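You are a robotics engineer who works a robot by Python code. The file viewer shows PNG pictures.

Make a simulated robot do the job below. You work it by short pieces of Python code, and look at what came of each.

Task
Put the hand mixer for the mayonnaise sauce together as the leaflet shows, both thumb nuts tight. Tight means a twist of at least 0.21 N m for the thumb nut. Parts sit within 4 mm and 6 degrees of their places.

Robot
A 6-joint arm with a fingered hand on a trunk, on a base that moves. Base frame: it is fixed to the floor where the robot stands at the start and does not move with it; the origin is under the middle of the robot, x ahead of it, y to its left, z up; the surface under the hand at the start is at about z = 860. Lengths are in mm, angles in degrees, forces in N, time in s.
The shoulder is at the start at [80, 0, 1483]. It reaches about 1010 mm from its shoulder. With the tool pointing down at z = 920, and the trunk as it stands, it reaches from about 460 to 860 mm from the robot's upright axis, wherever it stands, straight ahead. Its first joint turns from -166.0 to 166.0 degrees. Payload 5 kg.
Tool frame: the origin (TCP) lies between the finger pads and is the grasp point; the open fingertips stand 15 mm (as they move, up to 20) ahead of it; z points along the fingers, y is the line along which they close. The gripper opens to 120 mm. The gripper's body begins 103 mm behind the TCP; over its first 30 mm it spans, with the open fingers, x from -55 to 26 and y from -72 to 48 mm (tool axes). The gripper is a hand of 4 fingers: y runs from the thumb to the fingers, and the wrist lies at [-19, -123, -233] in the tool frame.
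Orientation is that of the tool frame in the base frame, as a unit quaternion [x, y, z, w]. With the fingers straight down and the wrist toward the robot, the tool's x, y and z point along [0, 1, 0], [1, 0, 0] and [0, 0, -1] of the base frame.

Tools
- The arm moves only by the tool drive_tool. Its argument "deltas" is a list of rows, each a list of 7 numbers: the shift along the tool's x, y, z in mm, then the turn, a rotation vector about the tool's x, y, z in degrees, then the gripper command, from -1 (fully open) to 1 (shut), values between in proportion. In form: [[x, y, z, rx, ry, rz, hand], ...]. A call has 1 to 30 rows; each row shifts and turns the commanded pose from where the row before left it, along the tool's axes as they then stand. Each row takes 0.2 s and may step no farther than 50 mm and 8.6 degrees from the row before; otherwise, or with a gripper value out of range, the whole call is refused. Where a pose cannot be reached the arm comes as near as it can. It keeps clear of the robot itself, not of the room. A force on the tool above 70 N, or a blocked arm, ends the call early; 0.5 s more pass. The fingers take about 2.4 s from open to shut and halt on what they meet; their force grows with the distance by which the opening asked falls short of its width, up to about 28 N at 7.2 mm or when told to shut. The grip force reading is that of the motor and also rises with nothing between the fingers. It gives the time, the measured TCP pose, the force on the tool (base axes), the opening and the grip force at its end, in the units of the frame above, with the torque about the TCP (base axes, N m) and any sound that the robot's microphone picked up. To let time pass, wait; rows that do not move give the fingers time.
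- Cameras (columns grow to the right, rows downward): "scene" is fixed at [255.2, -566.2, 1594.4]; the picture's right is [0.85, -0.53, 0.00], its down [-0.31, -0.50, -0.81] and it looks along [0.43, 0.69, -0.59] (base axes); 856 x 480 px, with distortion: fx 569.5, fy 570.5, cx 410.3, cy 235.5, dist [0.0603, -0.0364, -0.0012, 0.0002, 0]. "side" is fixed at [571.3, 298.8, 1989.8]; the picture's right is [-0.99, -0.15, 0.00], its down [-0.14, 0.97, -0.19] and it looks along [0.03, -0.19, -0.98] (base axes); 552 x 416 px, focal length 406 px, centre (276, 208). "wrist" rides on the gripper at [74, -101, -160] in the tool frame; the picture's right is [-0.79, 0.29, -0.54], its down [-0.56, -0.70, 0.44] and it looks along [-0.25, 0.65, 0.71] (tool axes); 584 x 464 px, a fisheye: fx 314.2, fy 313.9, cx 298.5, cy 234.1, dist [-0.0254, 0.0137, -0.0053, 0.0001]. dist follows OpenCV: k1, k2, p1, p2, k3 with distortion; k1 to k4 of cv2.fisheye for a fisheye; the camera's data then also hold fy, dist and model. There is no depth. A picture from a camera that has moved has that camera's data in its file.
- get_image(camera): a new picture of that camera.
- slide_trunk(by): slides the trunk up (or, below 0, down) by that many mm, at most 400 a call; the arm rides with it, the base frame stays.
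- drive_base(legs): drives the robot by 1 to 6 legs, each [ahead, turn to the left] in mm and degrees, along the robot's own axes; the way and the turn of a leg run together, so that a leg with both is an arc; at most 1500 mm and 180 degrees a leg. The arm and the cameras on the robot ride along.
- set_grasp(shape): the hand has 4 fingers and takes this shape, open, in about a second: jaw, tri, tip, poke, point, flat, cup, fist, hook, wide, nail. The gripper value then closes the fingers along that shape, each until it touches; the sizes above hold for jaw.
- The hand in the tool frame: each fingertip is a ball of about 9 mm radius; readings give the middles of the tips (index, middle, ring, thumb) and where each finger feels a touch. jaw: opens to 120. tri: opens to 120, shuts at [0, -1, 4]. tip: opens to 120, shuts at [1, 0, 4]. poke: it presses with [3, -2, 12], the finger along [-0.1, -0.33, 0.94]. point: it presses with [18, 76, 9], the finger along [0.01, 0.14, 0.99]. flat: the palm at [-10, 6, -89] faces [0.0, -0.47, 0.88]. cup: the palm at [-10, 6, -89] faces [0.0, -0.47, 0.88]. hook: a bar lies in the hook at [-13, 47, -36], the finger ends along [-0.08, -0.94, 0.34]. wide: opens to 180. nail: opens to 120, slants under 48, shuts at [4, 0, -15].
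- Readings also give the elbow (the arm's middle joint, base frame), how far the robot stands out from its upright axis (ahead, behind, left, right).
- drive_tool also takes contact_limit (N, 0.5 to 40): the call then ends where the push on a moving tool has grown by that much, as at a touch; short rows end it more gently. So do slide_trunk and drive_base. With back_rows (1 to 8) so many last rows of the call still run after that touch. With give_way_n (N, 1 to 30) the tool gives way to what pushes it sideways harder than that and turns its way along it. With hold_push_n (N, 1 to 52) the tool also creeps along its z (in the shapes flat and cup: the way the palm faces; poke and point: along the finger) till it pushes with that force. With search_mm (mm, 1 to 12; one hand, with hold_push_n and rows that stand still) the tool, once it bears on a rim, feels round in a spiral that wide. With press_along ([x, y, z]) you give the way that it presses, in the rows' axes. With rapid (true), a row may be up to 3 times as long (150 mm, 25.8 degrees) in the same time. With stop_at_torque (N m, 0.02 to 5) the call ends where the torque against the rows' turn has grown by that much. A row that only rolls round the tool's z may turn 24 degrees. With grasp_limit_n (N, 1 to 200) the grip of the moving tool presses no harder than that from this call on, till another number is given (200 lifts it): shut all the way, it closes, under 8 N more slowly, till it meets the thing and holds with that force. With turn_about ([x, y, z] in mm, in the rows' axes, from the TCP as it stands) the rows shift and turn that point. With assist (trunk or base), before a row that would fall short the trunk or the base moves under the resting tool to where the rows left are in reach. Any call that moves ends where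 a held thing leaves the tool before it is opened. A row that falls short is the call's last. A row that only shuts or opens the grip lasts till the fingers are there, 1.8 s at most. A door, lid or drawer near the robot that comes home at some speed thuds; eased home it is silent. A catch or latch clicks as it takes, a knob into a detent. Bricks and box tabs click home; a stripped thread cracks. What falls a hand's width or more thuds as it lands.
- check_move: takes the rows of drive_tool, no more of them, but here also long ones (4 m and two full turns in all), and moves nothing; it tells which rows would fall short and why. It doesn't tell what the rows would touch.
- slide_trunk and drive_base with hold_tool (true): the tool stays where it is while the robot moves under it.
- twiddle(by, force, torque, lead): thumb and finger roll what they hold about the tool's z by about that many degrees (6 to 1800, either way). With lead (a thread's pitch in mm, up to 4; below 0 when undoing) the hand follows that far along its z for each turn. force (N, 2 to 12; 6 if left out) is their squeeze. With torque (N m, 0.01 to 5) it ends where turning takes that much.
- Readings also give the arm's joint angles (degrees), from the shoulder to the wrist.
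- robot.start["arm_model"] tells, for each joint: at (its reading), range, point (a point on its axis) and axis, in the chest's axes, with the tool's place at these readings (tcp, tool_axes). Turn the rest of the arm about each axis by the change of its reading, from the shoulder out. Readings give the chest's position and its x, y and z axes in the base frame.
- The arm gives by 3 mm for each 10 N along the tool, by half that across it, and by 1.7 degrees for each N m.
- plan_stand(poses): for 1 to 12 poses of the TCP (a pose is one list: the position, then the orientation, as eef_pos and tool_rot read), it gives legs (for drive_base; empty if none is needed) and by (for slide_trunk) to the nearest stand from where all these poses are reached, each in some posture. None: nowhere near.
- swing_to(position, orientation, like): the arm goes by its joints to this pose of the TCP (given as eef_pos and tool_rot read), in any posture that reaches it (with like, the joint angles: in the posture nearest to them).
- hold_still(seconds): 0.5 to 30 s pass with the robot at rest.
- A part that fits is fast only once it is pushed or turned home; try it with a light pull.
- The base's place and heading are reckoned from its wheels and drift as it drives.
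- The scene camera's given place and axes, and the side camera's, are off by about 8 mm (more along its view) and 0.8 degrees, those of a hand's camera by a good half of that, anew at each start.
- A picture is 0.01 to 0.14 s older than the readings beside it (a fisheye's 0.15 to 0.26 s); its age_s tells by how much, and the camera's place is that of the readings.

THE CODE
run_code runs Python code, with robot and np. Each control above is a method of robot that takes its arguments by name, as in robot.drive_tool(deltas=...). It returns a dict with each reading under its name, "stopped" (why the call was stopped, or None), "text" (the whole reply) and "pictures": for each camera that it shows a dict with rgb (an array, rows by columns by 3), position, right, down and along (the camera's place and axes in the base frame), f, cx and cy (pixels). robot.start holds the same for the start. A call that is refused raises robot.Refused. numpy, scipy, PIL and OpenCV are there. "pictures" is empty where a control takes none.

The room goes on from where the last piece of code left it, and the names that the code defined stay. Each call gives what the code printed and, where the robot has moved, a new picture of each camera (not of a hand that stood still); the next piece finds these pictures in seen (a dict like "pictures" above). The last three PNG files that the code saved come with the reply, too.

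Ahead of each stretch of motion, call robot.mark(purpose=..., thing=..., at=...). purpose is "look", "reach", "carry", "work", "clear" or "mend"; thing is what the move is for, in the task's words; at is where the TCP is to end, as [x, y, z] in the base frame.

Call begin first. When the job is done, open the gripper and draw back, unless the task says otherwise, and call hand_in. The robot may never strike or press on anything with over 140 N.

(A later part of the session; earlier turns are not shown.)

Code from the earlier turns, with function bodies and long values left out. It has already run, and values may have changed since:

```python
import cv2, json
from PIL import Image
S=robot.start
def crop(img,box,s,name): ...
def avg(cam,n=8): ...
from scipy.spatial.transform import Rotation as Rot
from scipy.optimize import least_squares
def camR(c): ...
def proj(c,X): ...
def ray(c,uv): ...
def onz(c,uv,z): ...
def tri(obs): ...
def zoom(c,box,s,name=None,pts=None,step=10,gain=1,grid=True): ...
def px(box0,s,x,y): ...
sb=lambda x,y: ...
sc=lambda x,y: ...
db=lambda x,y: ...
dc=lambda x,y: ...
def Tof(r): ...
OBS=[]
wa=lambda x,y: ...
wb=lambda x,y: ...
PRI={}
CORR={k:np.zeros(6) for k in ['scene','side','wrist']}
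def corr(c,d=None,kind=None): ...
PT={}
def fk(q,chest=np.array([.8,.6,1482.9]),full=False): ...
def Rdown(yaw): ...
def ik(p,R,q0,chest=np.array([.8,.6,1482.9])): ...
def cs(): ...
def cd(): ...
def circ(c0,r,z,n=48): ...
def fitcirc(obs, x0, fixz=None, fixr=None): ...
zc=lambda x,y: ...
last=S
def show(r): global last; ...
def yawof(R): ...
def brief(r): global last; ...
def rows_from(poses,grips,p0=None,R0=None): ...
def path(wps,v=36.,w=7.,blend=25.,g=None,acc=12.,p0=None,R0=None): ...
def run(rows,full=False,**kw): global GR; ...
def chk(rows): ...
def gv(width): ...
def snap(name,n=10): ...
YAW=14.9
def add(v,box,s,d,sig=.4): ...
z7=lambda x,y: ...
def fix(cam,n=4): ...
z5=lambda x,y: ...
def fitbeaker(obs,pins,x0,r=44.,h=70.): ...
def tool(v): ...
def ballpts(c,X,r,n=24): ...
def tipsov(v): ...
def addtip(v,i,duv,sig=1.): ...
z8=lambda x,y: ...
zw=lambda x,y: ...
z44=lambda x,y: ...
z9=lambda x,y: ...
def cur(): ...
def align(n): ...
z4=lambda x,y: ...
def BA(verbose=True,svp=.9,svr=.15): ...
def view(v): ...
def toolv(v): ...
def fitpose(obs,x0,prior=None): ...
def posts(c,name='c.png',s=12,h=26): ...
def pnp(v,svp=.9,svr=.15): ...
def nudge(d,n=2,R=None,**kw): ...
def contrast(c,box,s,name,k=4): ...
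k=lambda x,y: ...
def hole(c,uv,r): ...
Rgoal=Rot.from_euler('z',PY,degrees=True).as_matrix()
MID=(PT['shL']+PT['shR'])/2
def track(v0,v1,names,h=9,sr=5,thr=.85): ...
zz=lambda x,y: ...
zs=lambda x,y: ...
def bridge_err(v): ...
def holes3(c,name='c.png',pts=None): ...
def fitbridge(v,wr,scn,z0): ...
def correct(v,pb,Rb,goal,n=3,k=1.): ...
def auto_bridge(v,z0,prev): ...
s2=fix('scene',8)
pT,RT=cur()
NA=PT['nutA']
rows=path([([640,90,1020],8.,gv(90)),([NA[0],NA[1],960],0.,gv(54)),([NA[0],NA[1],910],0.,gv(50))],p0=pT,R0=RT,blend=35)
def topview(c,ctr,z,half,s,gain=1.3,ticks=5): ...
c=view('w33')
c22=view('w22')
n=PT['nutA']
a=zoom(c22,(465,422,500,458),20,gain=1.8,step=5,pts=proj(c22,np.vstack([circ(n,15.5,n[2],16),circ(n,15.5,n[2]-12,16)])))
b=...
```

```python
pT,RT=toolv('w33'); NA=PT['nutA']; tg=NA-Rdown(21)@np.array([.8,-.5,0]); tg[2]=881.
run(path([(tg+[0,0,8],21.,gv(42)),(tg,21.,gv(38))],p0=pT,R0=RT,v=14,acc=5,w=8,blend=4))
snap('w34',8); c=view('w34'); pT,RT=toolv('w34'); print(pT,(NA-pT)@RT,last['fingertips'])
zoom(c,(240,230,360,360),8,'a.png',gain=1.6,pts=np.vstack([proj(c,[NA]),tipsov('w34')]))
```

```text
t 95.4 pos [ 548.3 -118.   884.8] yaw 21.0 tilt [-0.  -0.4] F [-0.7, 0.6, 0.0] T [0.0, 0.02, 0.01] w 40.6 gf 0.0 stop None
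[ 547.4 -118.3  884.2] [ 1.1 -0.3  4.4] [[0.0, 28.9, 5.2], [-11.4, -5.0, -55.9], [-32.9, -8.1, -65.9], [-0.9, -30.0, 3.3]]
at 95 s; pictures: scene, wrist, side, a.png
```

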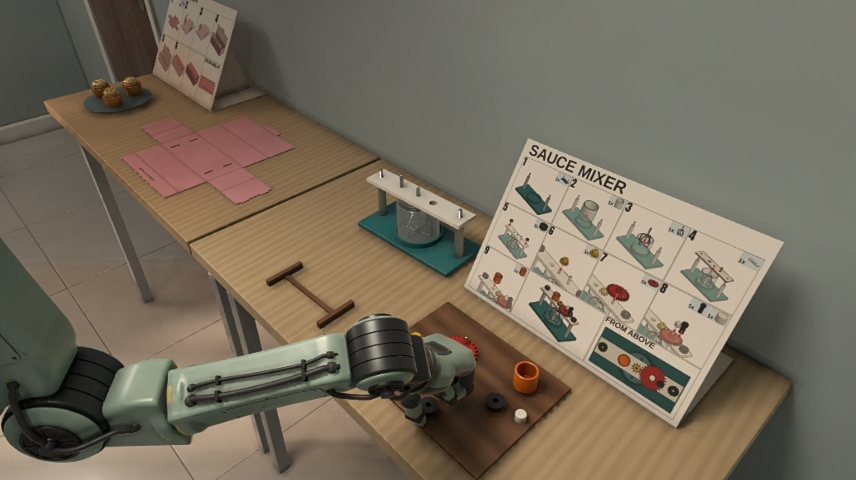

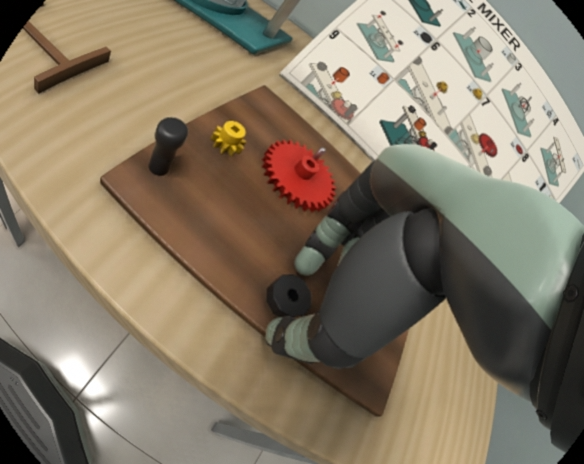

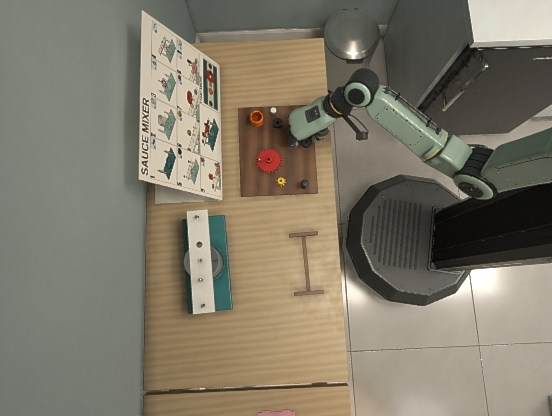

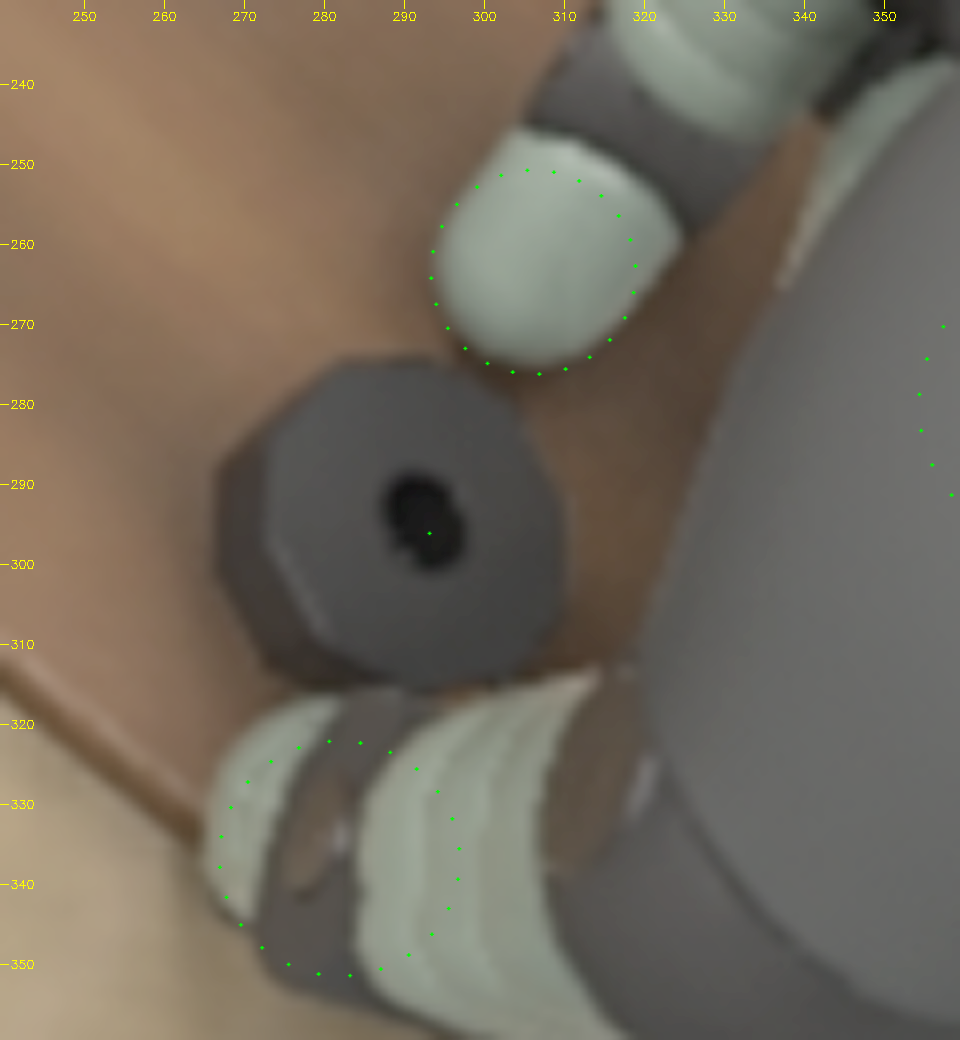

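```python
run([[1.0,0,3.2,0,0,0,gv(34)]])
run([[0,0,0,0,0,0,1]],grasp_limit_n=7,full=True)
robot.mark(purpose='carry',thing='thumb nut',at=[741,371.6,1000])
run([[0,0,-d,0,0,0,1] for d in (2,4,6,6,4)])
snap('w35',10); c=view('w35'); print(toolv('w35')[0],last['fingertips'],last.get('touch'))
zoom(c,(250,245,340,345),10,'a.png',gain=1.8,step=5)
s2=fix('scene',4); zoom(s2,(395,365,465,425),14,'b.png',gain=1.6,step=5)
```

```text
t 96.1 pos [ 548.6 -117.7  882.9] yaw 20.8 tilt [ 0.2 -0.4] F [0.2, 0.2, 5.3] T [0.02, 0.02, 0.02] w 33.5 gf 6.3 stop None
clock: 96.8
eef_pos: [548.2, -117.6, 883.3]
tool_rot: [0.567, 0.824, -0.003, 0.003]
contact_force: [-0.9, -0.6, 6.4]
mean force: [0.01, 0.61, 5.62]
ft_torque: [0.02, -0.01, 0.03]
gripper_width: 28.9
grip_force: 7.4
shape: tip
fingertips: [[0.9, 22.4, 3.6], [-10.5, -4.7, -66.8], [-32.7, -6.9, -76.9], [-0.1, -22.4, 3.2]]
touch: [[4.3, 18.9, 8.9], -, -, [3.2, -18.6, 6.6]]
joint angles: [26.2, 3.2, 0.0, 99.6, 26.6, -76.9, -47.3]
elbow: [135.3, -25.7, 1077.7]
joints allow a turn about the tool's z of: [140.0, -90.0]
trunk travel left (down, up): [-762.0, 78.0]
robot x, y, heading: [0.1, 0.4, 0.1]
stands out: [608.0, 296.0, 338.0, 338.0]
chest position: [-1.5, 0.4, 1482.6]
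chest axes: [[1.0, 0.0, 0.0005], [0.0, 1.0, -0.0001], [-0.0005, 0.0001, 1.0]]
  yaw 20.94 z-axis [0.002, -0.008, -1.0]
t 98.3 pos [ 547.7 -117.1  902.9] yaw 20.9 tilt [-0.  -0.4] F [0.5, -0.1, 0.0] T [0.0, 0.02, -0.02] w 26.6 gf 3.2 stop None
[ 547.7 -116.6  902.6] [[0.9, 21.7, 4.3], [-10.7, -3.9, -64.1], [-32.5, -6.2, -74.1], [-0.1, -22.4, 3.2]] [[2.0, 15.5, 5.3], None, None, [1.4, -13.8, 3.0]]
at 98 s; pictures: scene, wrist, side, a.png, b.png
```

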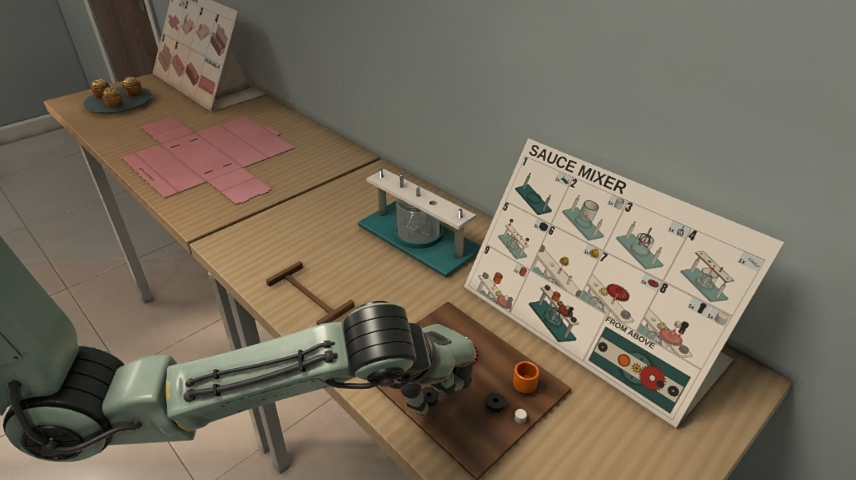

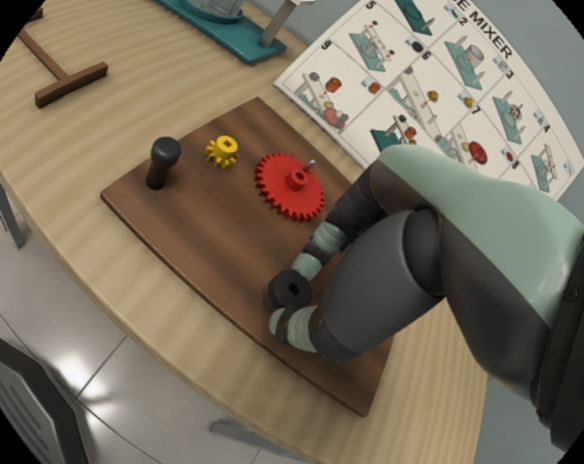

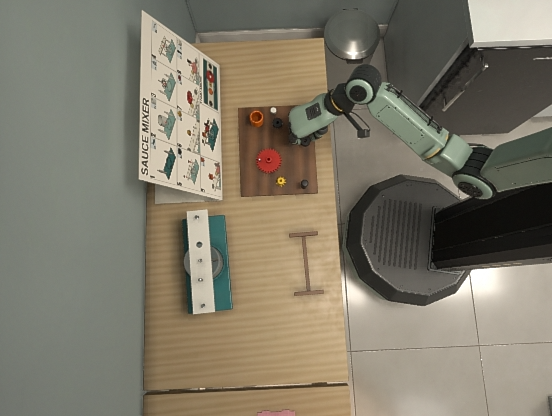

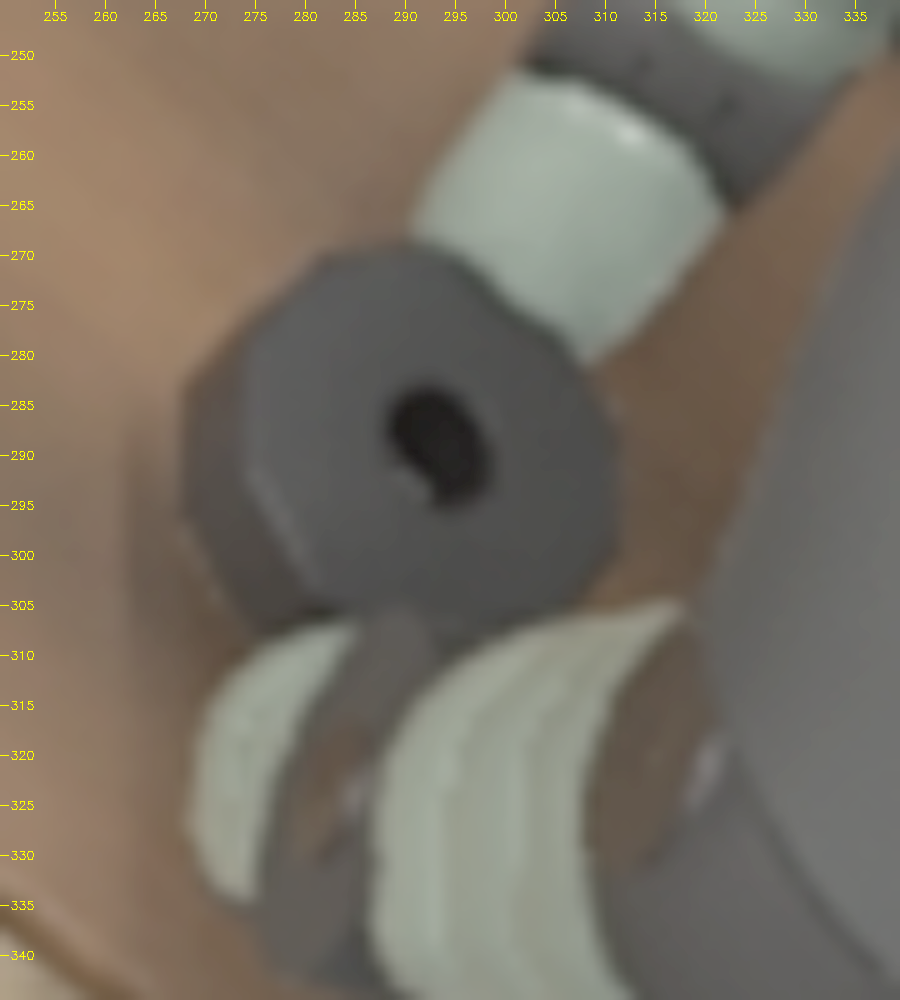

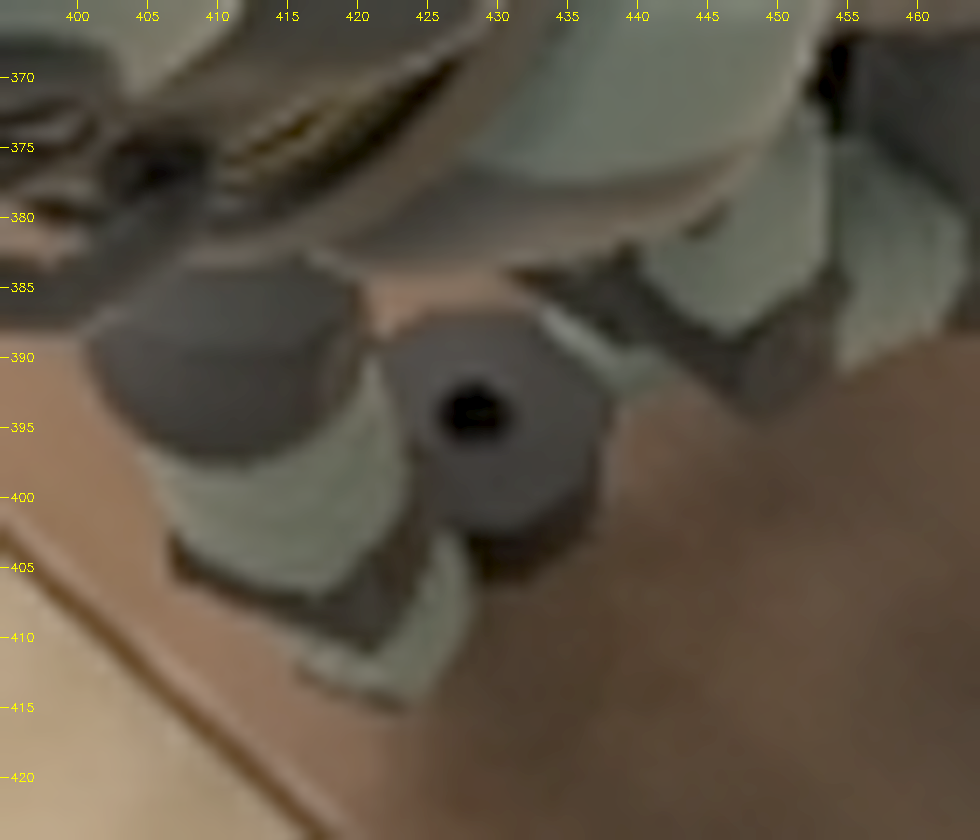

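```python
pT,RT=toolv('w35'); X,e=tri([(c,px((250,245),10,440,447)),(cs(),px((395,365),14,473,412))]); print(X,e,(X-pT)@RT)
def ngon(o,R,r,z,n=10,a0=0):
    a=np.radians(a0+np.arange(n)*360/n); return o+(np.c_[r*np.cos(a),r*np.sin(a),np.full(n,z)])@R.T
zz=lambda x,y:px((250,245),10,x,y)
cn=[zz(*p) for p in [(325,255),(247,350),(247,475),(320,590),(620,550),(622,430),(415,240)]]
def fitnut(c,hole_uv,corners,x0,r=14.3,prior=(99,99,1.,20,20,99)):
    def Rm(x): return Rot.from_rotvec(np.radians([x[3],x[4],0])).as_matrix()@Rot.from_euler('z',x[5],degrees=True).as_matrix()
    def f(x):
        q=proj(c,ngon(x[:3],Rm(x),r,0)); res=[(proj(c,x[:3])[0]-hole_uv)/.3]
        for u in corners: res.append((q[np.argmin(np.linalg.norm(q-u,axis=1))]-u)/.8)
        return np.r_[np.concatenate(res),(x-np.array(x0))/np.array(prior)]
    so=least_squares(f,np.array(x0,float)); print(so.x,np.sqrt(np.diag(np.linalg.pinv(so.jac.T@so.jac))),so.fun); return so.x[:3],Rm(so.x)
pn,Rn=fitnut(c,zz(440,447),cn,[*X,0,0,3]); print((pn-pT)@RT)
a=zoom(c,(250,245,340,345),8,gain=1.8,step=5,pts=proj(c,np.vstack([ngon(pn,Rn,14.3,0),ngon(pn,Rn,14.3,-9)])))
b=zoom(s2,(400,370,450,420),16,gain=1.8,step=5,pts=proj(s2,np.vstack([ngon(pn,Rn,14.3,0),ngon(pn,Rn,14.3,-9)])))
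Image.fromarray(np.hstack([a,b])).save('a.png')
show(robot.hold_still(seconds=.5))
```

```text
[ 551.5 -113.1  896.2] [array([-0.5,  0.9]), array([ 0.2, -0.4])] [1.9 4.8 6.3]
[ 551.7 -112.8  896.9   -4.5   -1.9    5.5] [0.7 0.2 1.  2.5 2.1 1.1] [-0.8 -0.  -0.2  1.2  0.5 -0.3  0.2 -0.2  0.2  0.2 -0.3 -1.2 -1.1 -1.1  2.6  1.6  0.   0.   0.7 -0.2 -0.1  0. ]
[2.2 5.1 5.6]
clock: 98.8
eef_pos: [547.7, -117.2, 902.9]
tool_rot: [0.567, 0.824, -0.003, 0.002]
contact_force: [-0.1, 0.1, 0.4]
mean force: [-0.13, -0.23, -0.42]
ft_torque: [-0.01, 0.03, 0.0]
gripper_width: 26.6
grip_force: 3.4
shape: tip
fingertips: [[0.9, 21.7, 4.3], [-10.7, -3.9, -64.1], [-32.5, -6.2, -74.1], [-0.1, -22.4, 3.2]]
touch: [[1.8, 14.5, 5.9], -, -, [0.8, -13.7, 3.6]]
joint angles: [26.2, 3.6, 0.0, 102.5, 26.2, -80.0, -45.8]
elbow: [135.1, -27.5, 1081.2]
trunk travel left (down, up): [-762.0, 78.0]
robot x, y, heading: [0.1, 0.4, 0.1]
stands out: [607.0, 296.0, 338.0, 338.0]
chest position: [0.2, -0.4, 1483.5]
chest axes: [[1.0, 0.0, 0.0], [0.0, 1.0, 0.0], [0.0, 0.0, 1.0]]
  yaw 20.94 z-axis [-0.0, -0.007, -1.0]
at 99 s; pictures: scene, wrist, side, a.png
```

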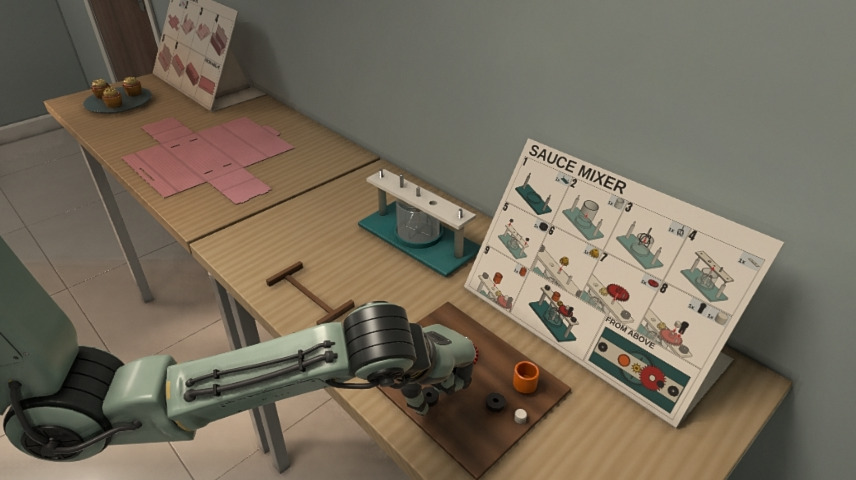

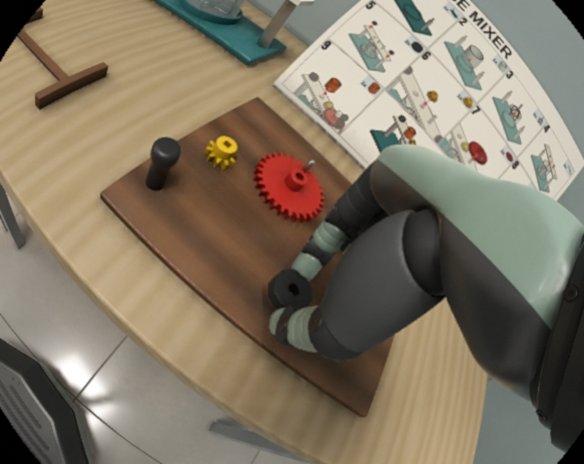

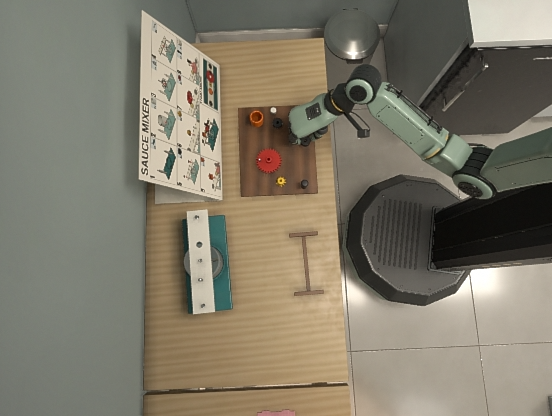

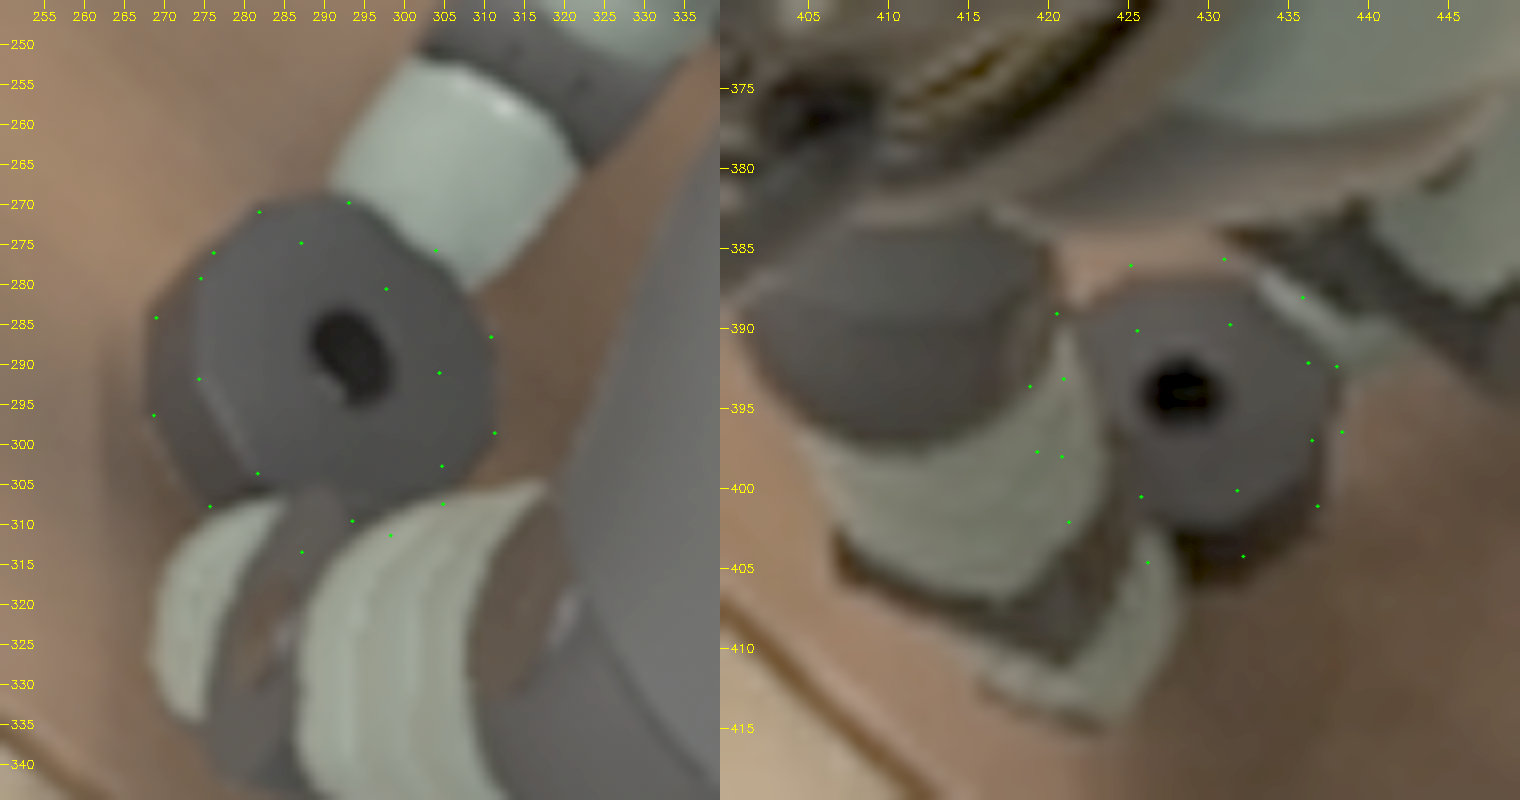

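```python
s2=fix('scene',6); p,R=Tof(last)
def tipsc(s,p,R,T_,rad=(8,8,8,9.5)): return np.vstack([ballpts(s,p+R@np.array(t),r,16) for t,r in zip(T_,rad)])
a=zoom(s2,(400,365,470,425),12,gain=1.8,step=5,pts=tipsc(s2,p,R,last['fingertips']))
p,R=Tof(S); b=zoom(cs(),(145,25,215,85),12,gain=1.8,step=5,pts=tipsc(cs(),p,R,S['fingertips'])); d=zoom(cs(),(205,15,275,75),12,gain=1.8,step=5,pts=tipsc(cs(),p,R,S['fingertips']))
Image.fromarray(a).save('a.png'); Image.fromarray(np.hstack([b,d])).save('b.png')
import glob; print(sorted(glob.glob('*'))[:60])
```

```text
['a.png', 'b.png', 'c.png', 'now.json', 'pics', 'printed.txt']
at 99 s; pictures: a.png, b.png
```

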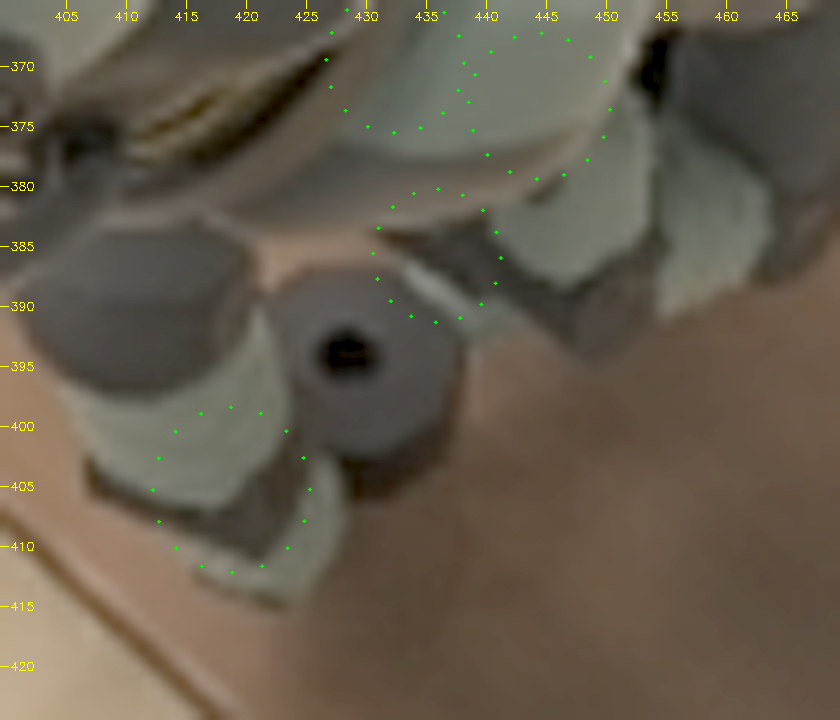

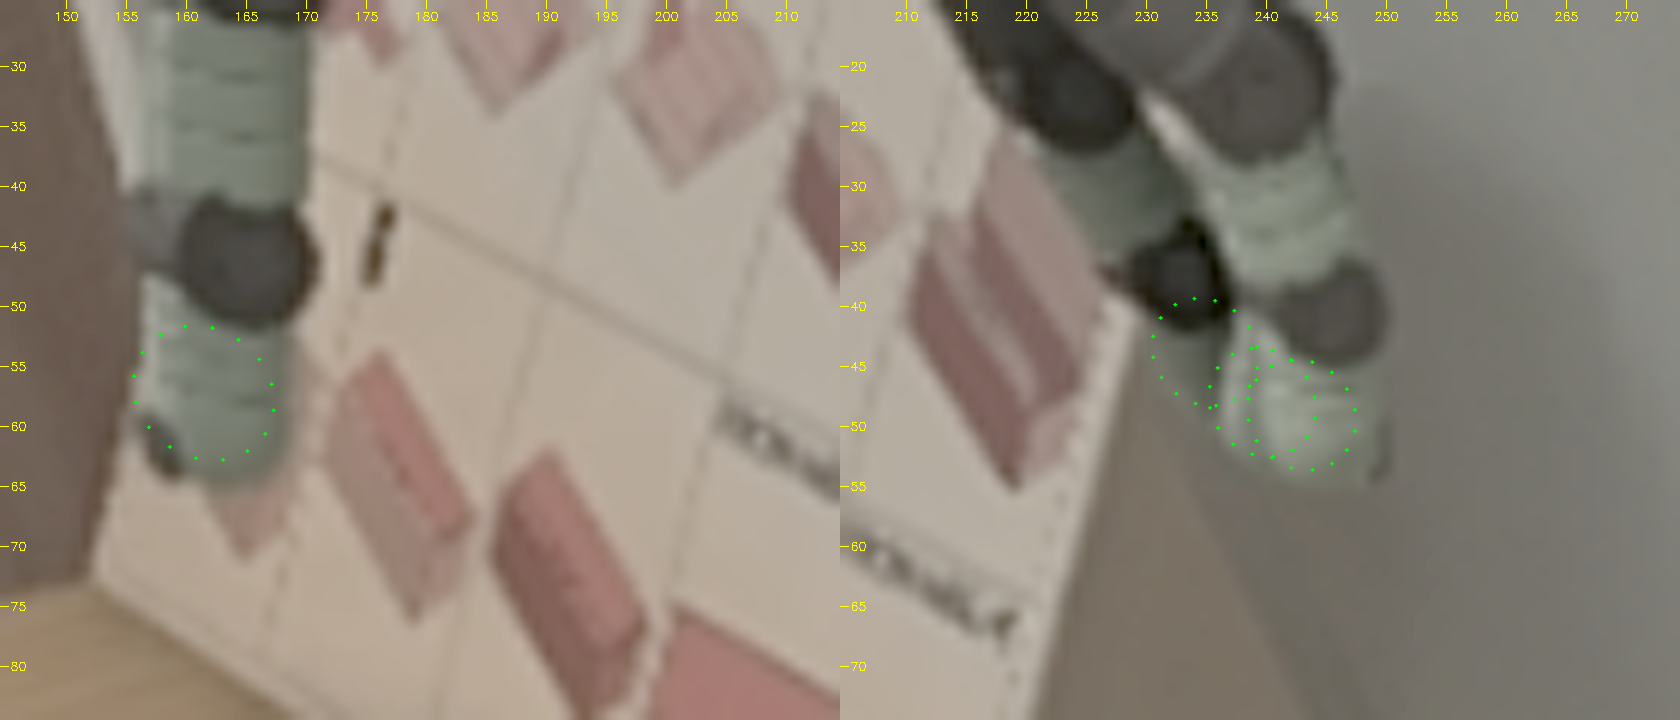

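```python
OLD={k:v.copy() for k,v in PT.items()}; OLDC=CORR['wrist'].copy()
def addtip_s(n,X,duv,sig=.6):
    PRI[n]=(X,np.ones(3)*.7); PT[n]=X.copy(); OBS.append(('scene',n,proj(cs(),X)[0]+duv,sig))
p,R=Tof(S); T_=np.array(S['fingertips']); addtip_s('tipS0t',p+R@T_[3],[1.4,1.9]); addtip_s('tipS0r',p+R@T_[2],[1.8,1.3])
p,R=Tof(last); T_=np.array(last['fingertips']); addtip_s('tipS1t',p+R@T_[3],[2.8,2.8]); addtip_s('tipS1i',p+R@T_[0],[2.5,2.3],.9)
OBS_F=[o for o in OBS if o[1].startswith('f_')]; OBS[:]=[o for o in OBS if not o[1].startswith('f_')]
for k in ['tNL','tFL','tFR','tNR']: PRI[k]=(np.array([0,0,869.]),np.array([1e4,1e4,3.]))
BA(); print(OLDC)
for k in ['nutA','shL','shR','pinion','tNL']: print(k,PT[k]-OLD[k])
```

```text
wrist [1.36, 2.29, -2.54, -0.07, 0.17, -0.03]
axle [486.8 272.3 911.2] [0.7 0.6 0.8]
bFL [790.7 404.6 871.7] [1.  0.8 1. ]
bNL [678.1 375.  871.5] [0.8 0.7 0.9]
bNR [742.5 128.1 871.6] [0.9 0.8 0.9]
bpin [448.7 435.1 875.8] [0.8 0.7 1.1]
cap [ 652.4 -198.8  882. ] [0.9 0.9 1. ]
crank [668.2 -41.5 890.5] [0.9 0.7 0.9]
cup [ 694.4 -158.7  911.1] [1.  0.9 1. ]
gear [642.9 -46.8 888. ] [0.8 0.7 0.9]
hB [506.5 186.8 882.8] [0.6 0.6 0.7]
hL [472.2 332.5 882.8] [0.6 0.5 0.7]
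hM [497.3 225.7 882.8] [0.6 0.5 0.7]
hR [522.4 118.8 882.8] [0.6 0.6 0.7]
knob [533.5  12.2 908.8] [0.7 0.7 0.9]
nutA [ 544.  -115.2  884.1] [0.8 0.7 0.9]
nutB [ 634.5 -162.4  884.2] [0.9 0.8 0.9]
pin2 [765.4 264.9 888.7] [0.9 0.7 1.2]
pinion [599.7   9.  886.3] [0.7 0.7 0.8]
postL [738.6 372.4 986.5] [0.7 0.5 0.7]
postR [793.7 160.  986.4] [0.7 0.6 0.7]
ring [766.2 266.2 884.2] [0.7 0.6 1.2]
shL [738.5 372.4 962.3] [0.7 0.5 0.7]
shR [793.7 160.  962.4] [0.7 0.6 0.7]
tFL [705.   66.1 867. ] [0.8 0.7 0.8]
tFR [ 757.4 -196.5  867.1] [1.  0.9 0.9]
tNL [491.3  22.9 866.8] [0.7 0.8 0.8]
tNR [ 543.8 -238.6  867.1] [0.9 0.9 0.9]
whisk [603.5 452.2 970.8] [0.8 0.7 0.9]
wtop [766.3 264.2 989.9] [1.  0.7 0.9]
scene rms 0.18 [0] [('ring', [-0.8, -0.1])]
scene rms 0.21 [0] []
side rms 0.38 [0] [('postL', [-1.1, 0.1]), ('postR', [-1.0, -0.7])]
w0 rms 0.25 [0.89, -0.22, 0.48, -0.07, 0.01, -0.12] []
w0 rms 1.13 [0.89, -0.22, 0.48, -0.07, 0.01, -0.12] []
w1 rms 0.16 [0.33, -2.12, -0.51, -0.1, -0.11, 0.08] []
w2 rms 0.17 [1.03, 0.0, -0.08, 0.08, 0.01, -0.02] []
w3 rms 0.30 [0.71, -0.43, 0.75, -0.05, -0.02, 0.05] []
w3 rms 0.78 [0.71, -0.43, 0.75, -0.05, -0.02, 0.05] []
w4 rms 0.29 [0.73, -0.23, -0.95, -0.04, -0.07, -0.03] []
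w5 rms 0.02 [0.36, -0.1, -0.52, 0.04, 0.01, 0.01] []
w6 rms 0.44 [-0.92, -0.49, -0.33, 0.04, 0.07, -0.06] []
w8 rms 0.12 [-0.05, 0.3, 0.42, -0.0, -0.04, 0.02] []
w17 rms 0.14 [0.88, -1.2, -0.37, 0.03, -0.05, 0.08] []
w18 rms 0.11 [-0.42, -0.1, -0.61, -0.03, 0.01, -0.03] []
w19 rms 0.17 [-1.3, 0.82, 0.68, -0.04, 0.1, -0.02] []
w21 rms 0.15 [0.42, -0.14, -0.36, 0.0, 0.06, 0.02] []
w22 rms 0.18 [0.62, 0.08, 0.38, 0.03, -0.02, -0.01] []
w33 rms 0.14 [0.8, -1.0, -1.15, -0.08, 0.05, 0.0] []
[ 1.3  3.2  1.4 -0.1  0.2 -0. ]
nutA [-2.7  2.2  4.3]
shL [-2.9  0.8  3.6]
shR [-3.1  1.4  3.6]
pinion [-2.8  1.8  4.2]
tNL [-2.6  1.9  4.3]
at 99 s; pictures: none, as the robot has not moved
```

```python
MID=(PT['shL']+PT['shR'])/2; PY=np.degrees(np.arctan2(*(PT['shL']-PT['shR'])[1::-1]))-90; Rgoal=Rot.from_euler('z',PY,degrees=True).as_matrix()
snap('w36',16); c=track('w33','w36',['pinion','gear','tNL','tFL','knob'],h=6)
pT,RT=toolv('w36'); X,e=tri([(c,px((250,245),10,440,447)),(cs(),px((400,365),12,348,352))]); print(X,e,(X-pT)@RT)
pn,Rn=fitnut(c,zz(440,447),cn,[*X,0,0,3]); print((pn-pT)@RT)
s2=fix('scene',6)
a=zoom(c,(250,245,340,345),8,gain=1.8,step=5,pts=proj(c,np.vstack([ngon(pn,Rn,14.3,0),ngon(pn,Rn,14.3,-10)])))
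b=zoom(s2,(400,370,450,420),16,gain=1.8,step=5,pts=proj(s2,np.vstack([ngon(pn,Rn,14.3,0),ngon(pn,Rn,14.3,-10)])))
Image.fromarray(np.hstack([a,b])).save('a.png')
c22=view('w22'); n=PT['nutA']
a=zoom(c22,(465,422,500,458),20,gain=2.2,step=5,pts=proj(c22,np.vstack([circ(n,14.3,n[2],16),circ(n,14.3,n[2]-10,16),circ(n,8,867,16)])))
Image.fromarray(a).save('b.png')
```

```text
pinion 0.99 [-0.2 -0.8]; gear 0.97 [-0.2 -1. ]; tNL 0.99 [-0.2 -0.2]; tFL 1.00 [-0.2 -0.8]; knob 0.92 [ 0.2 -0.8]; 
w36 [0.38, 0.48, -0.25, 0.11, -0.04, -0.09] [ 0.3  0.1  0.4  0.5  0.5 -0.7 -0.1  0.2 -1.   0.2]
[ 547.7 -112.4  901.8] [array([ 0.2, -0.3]), array([-0.1,  0.1])] [4.2 2.1 0.5]
[ 547.  -112.2  902.3   -4.3   -0.5    5.4] [0.7 0.2 1.  2.4 2.  1.1] [-0.7  0.  -0.4  0.9  0.3 -0.5  0.1 -0.2  0.3  0.4 -0.  -0.9 -1.  -1.   2.4  1.4 -0.   0.   0.5 -0.2 -0.   0. ]
[ 4.6  1.4 -0. ]
at 99 s; pictures: a.png, b.png
```

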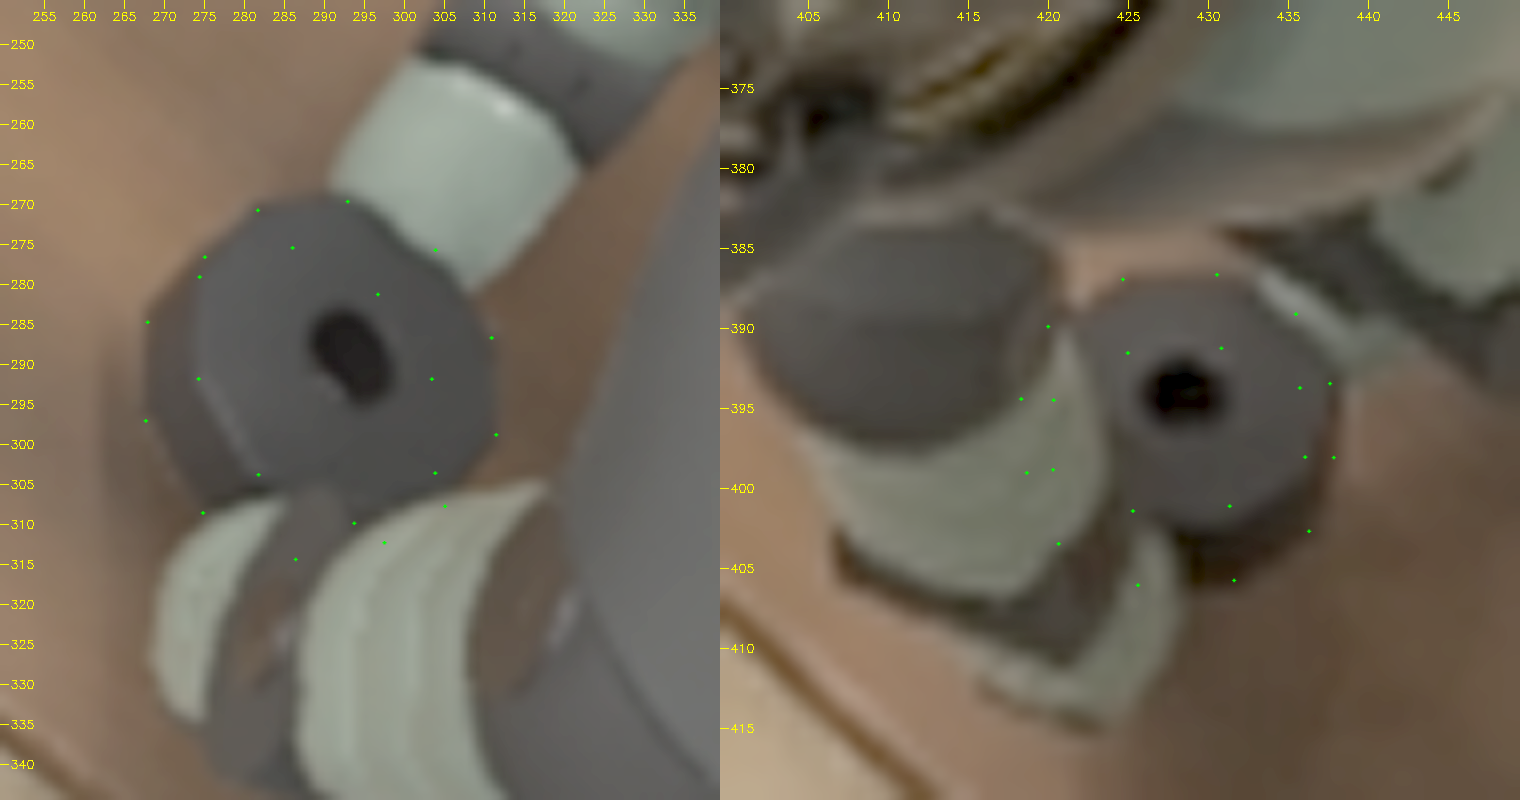

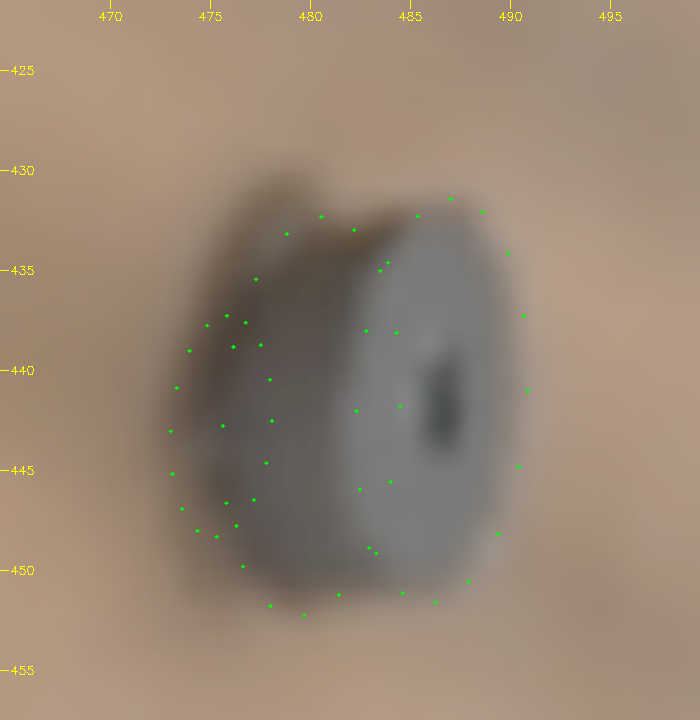

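```python
NT=np.array([4.3,1.8,0.3]); R1=Rdown(45.)
tg=PT['postL']+[0,0,23]-R1@NT; print(tg)
rows=path([([555,-90,965],24.),([660,300,1030],42.),(tg+[0,0,20],R1),(tg,R1)],p0=pT,R0=RT,v=32,acc=6,blend=28); chk(rows); run(rows,full=True)
snap('w37',16); c=view('w37'); print(toolv('w37')[0])
zoom(c,(130,220,430,460),4.5,'a.png',gain=1.4,step=20,pts=proj(c,[PT[k] for k in ['postL','postR','bNL','bFL','wtop']]))
s2=fix('scene',8); zoom(s2,(350,135,420,195),18,'b.png',gain=1.5,step=5,pts=proj(s2,[PT['postL'],PT['postL']+[0,0,23]]))
```

```text
[ 740.3  368.  1009.8]
every row is in reach
fingertips at the last pose, as now bent (base frame): [[754.0, 385.0, 1005.0], [744.0, 358.0, 1074.0], [758.0, 341.0, 1084.0], [724.0, 353.0, 1007.0]]
clock: 104.0
eef_pos: [740.0, 367.4, 1010.8]
tool_rot: [0.384, 0.924, 0.001, 0.001]
contact_force: [0.4, -0.3, 0.1]
ft_torque: [0.02, 0.0, 0.0]
gripper_width: 23.1
grip_force: 2.9
shape: tip
fingertips: [[0.7, 22.8, 4.9], [-10.7, -3.7, -65.5], [-33.1, -5.9, -74.3], [-0.2, -22.0, 4.6]]
touch: [[2.5, 14.3, 5.2], -, -, [1.3, -12.5, 3.8]]
joint angles: [-24.5, 42.5, 0.0, 59.8, 13.2, -67.3, -21.7]
elbow: [354.2, 128.0, 1210.0]
joints allow a turn about the tool's z of: [90.0, -40.0]
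trunk travel left (down, up): [-762.0, 78.0]
robot x, y, heading: [0.1, 0.4, 0.1]
stands out: [809.0, 296.0, 419.0, 338.0]
chest position: [0.2, -0.1, 1483.5]
chest axes: [[1.0, 0.0, -0.0001], [0.0, 1.0, -0.0001], [0.0001, 0.0001, 1.0]]
  yaw 44.87 z-axis [0.003, 0.001, -1.0]
[ 740.1  368.4 1010.3]
at 104 s; pictures: scene, wrist, side, a.png, b.png
```

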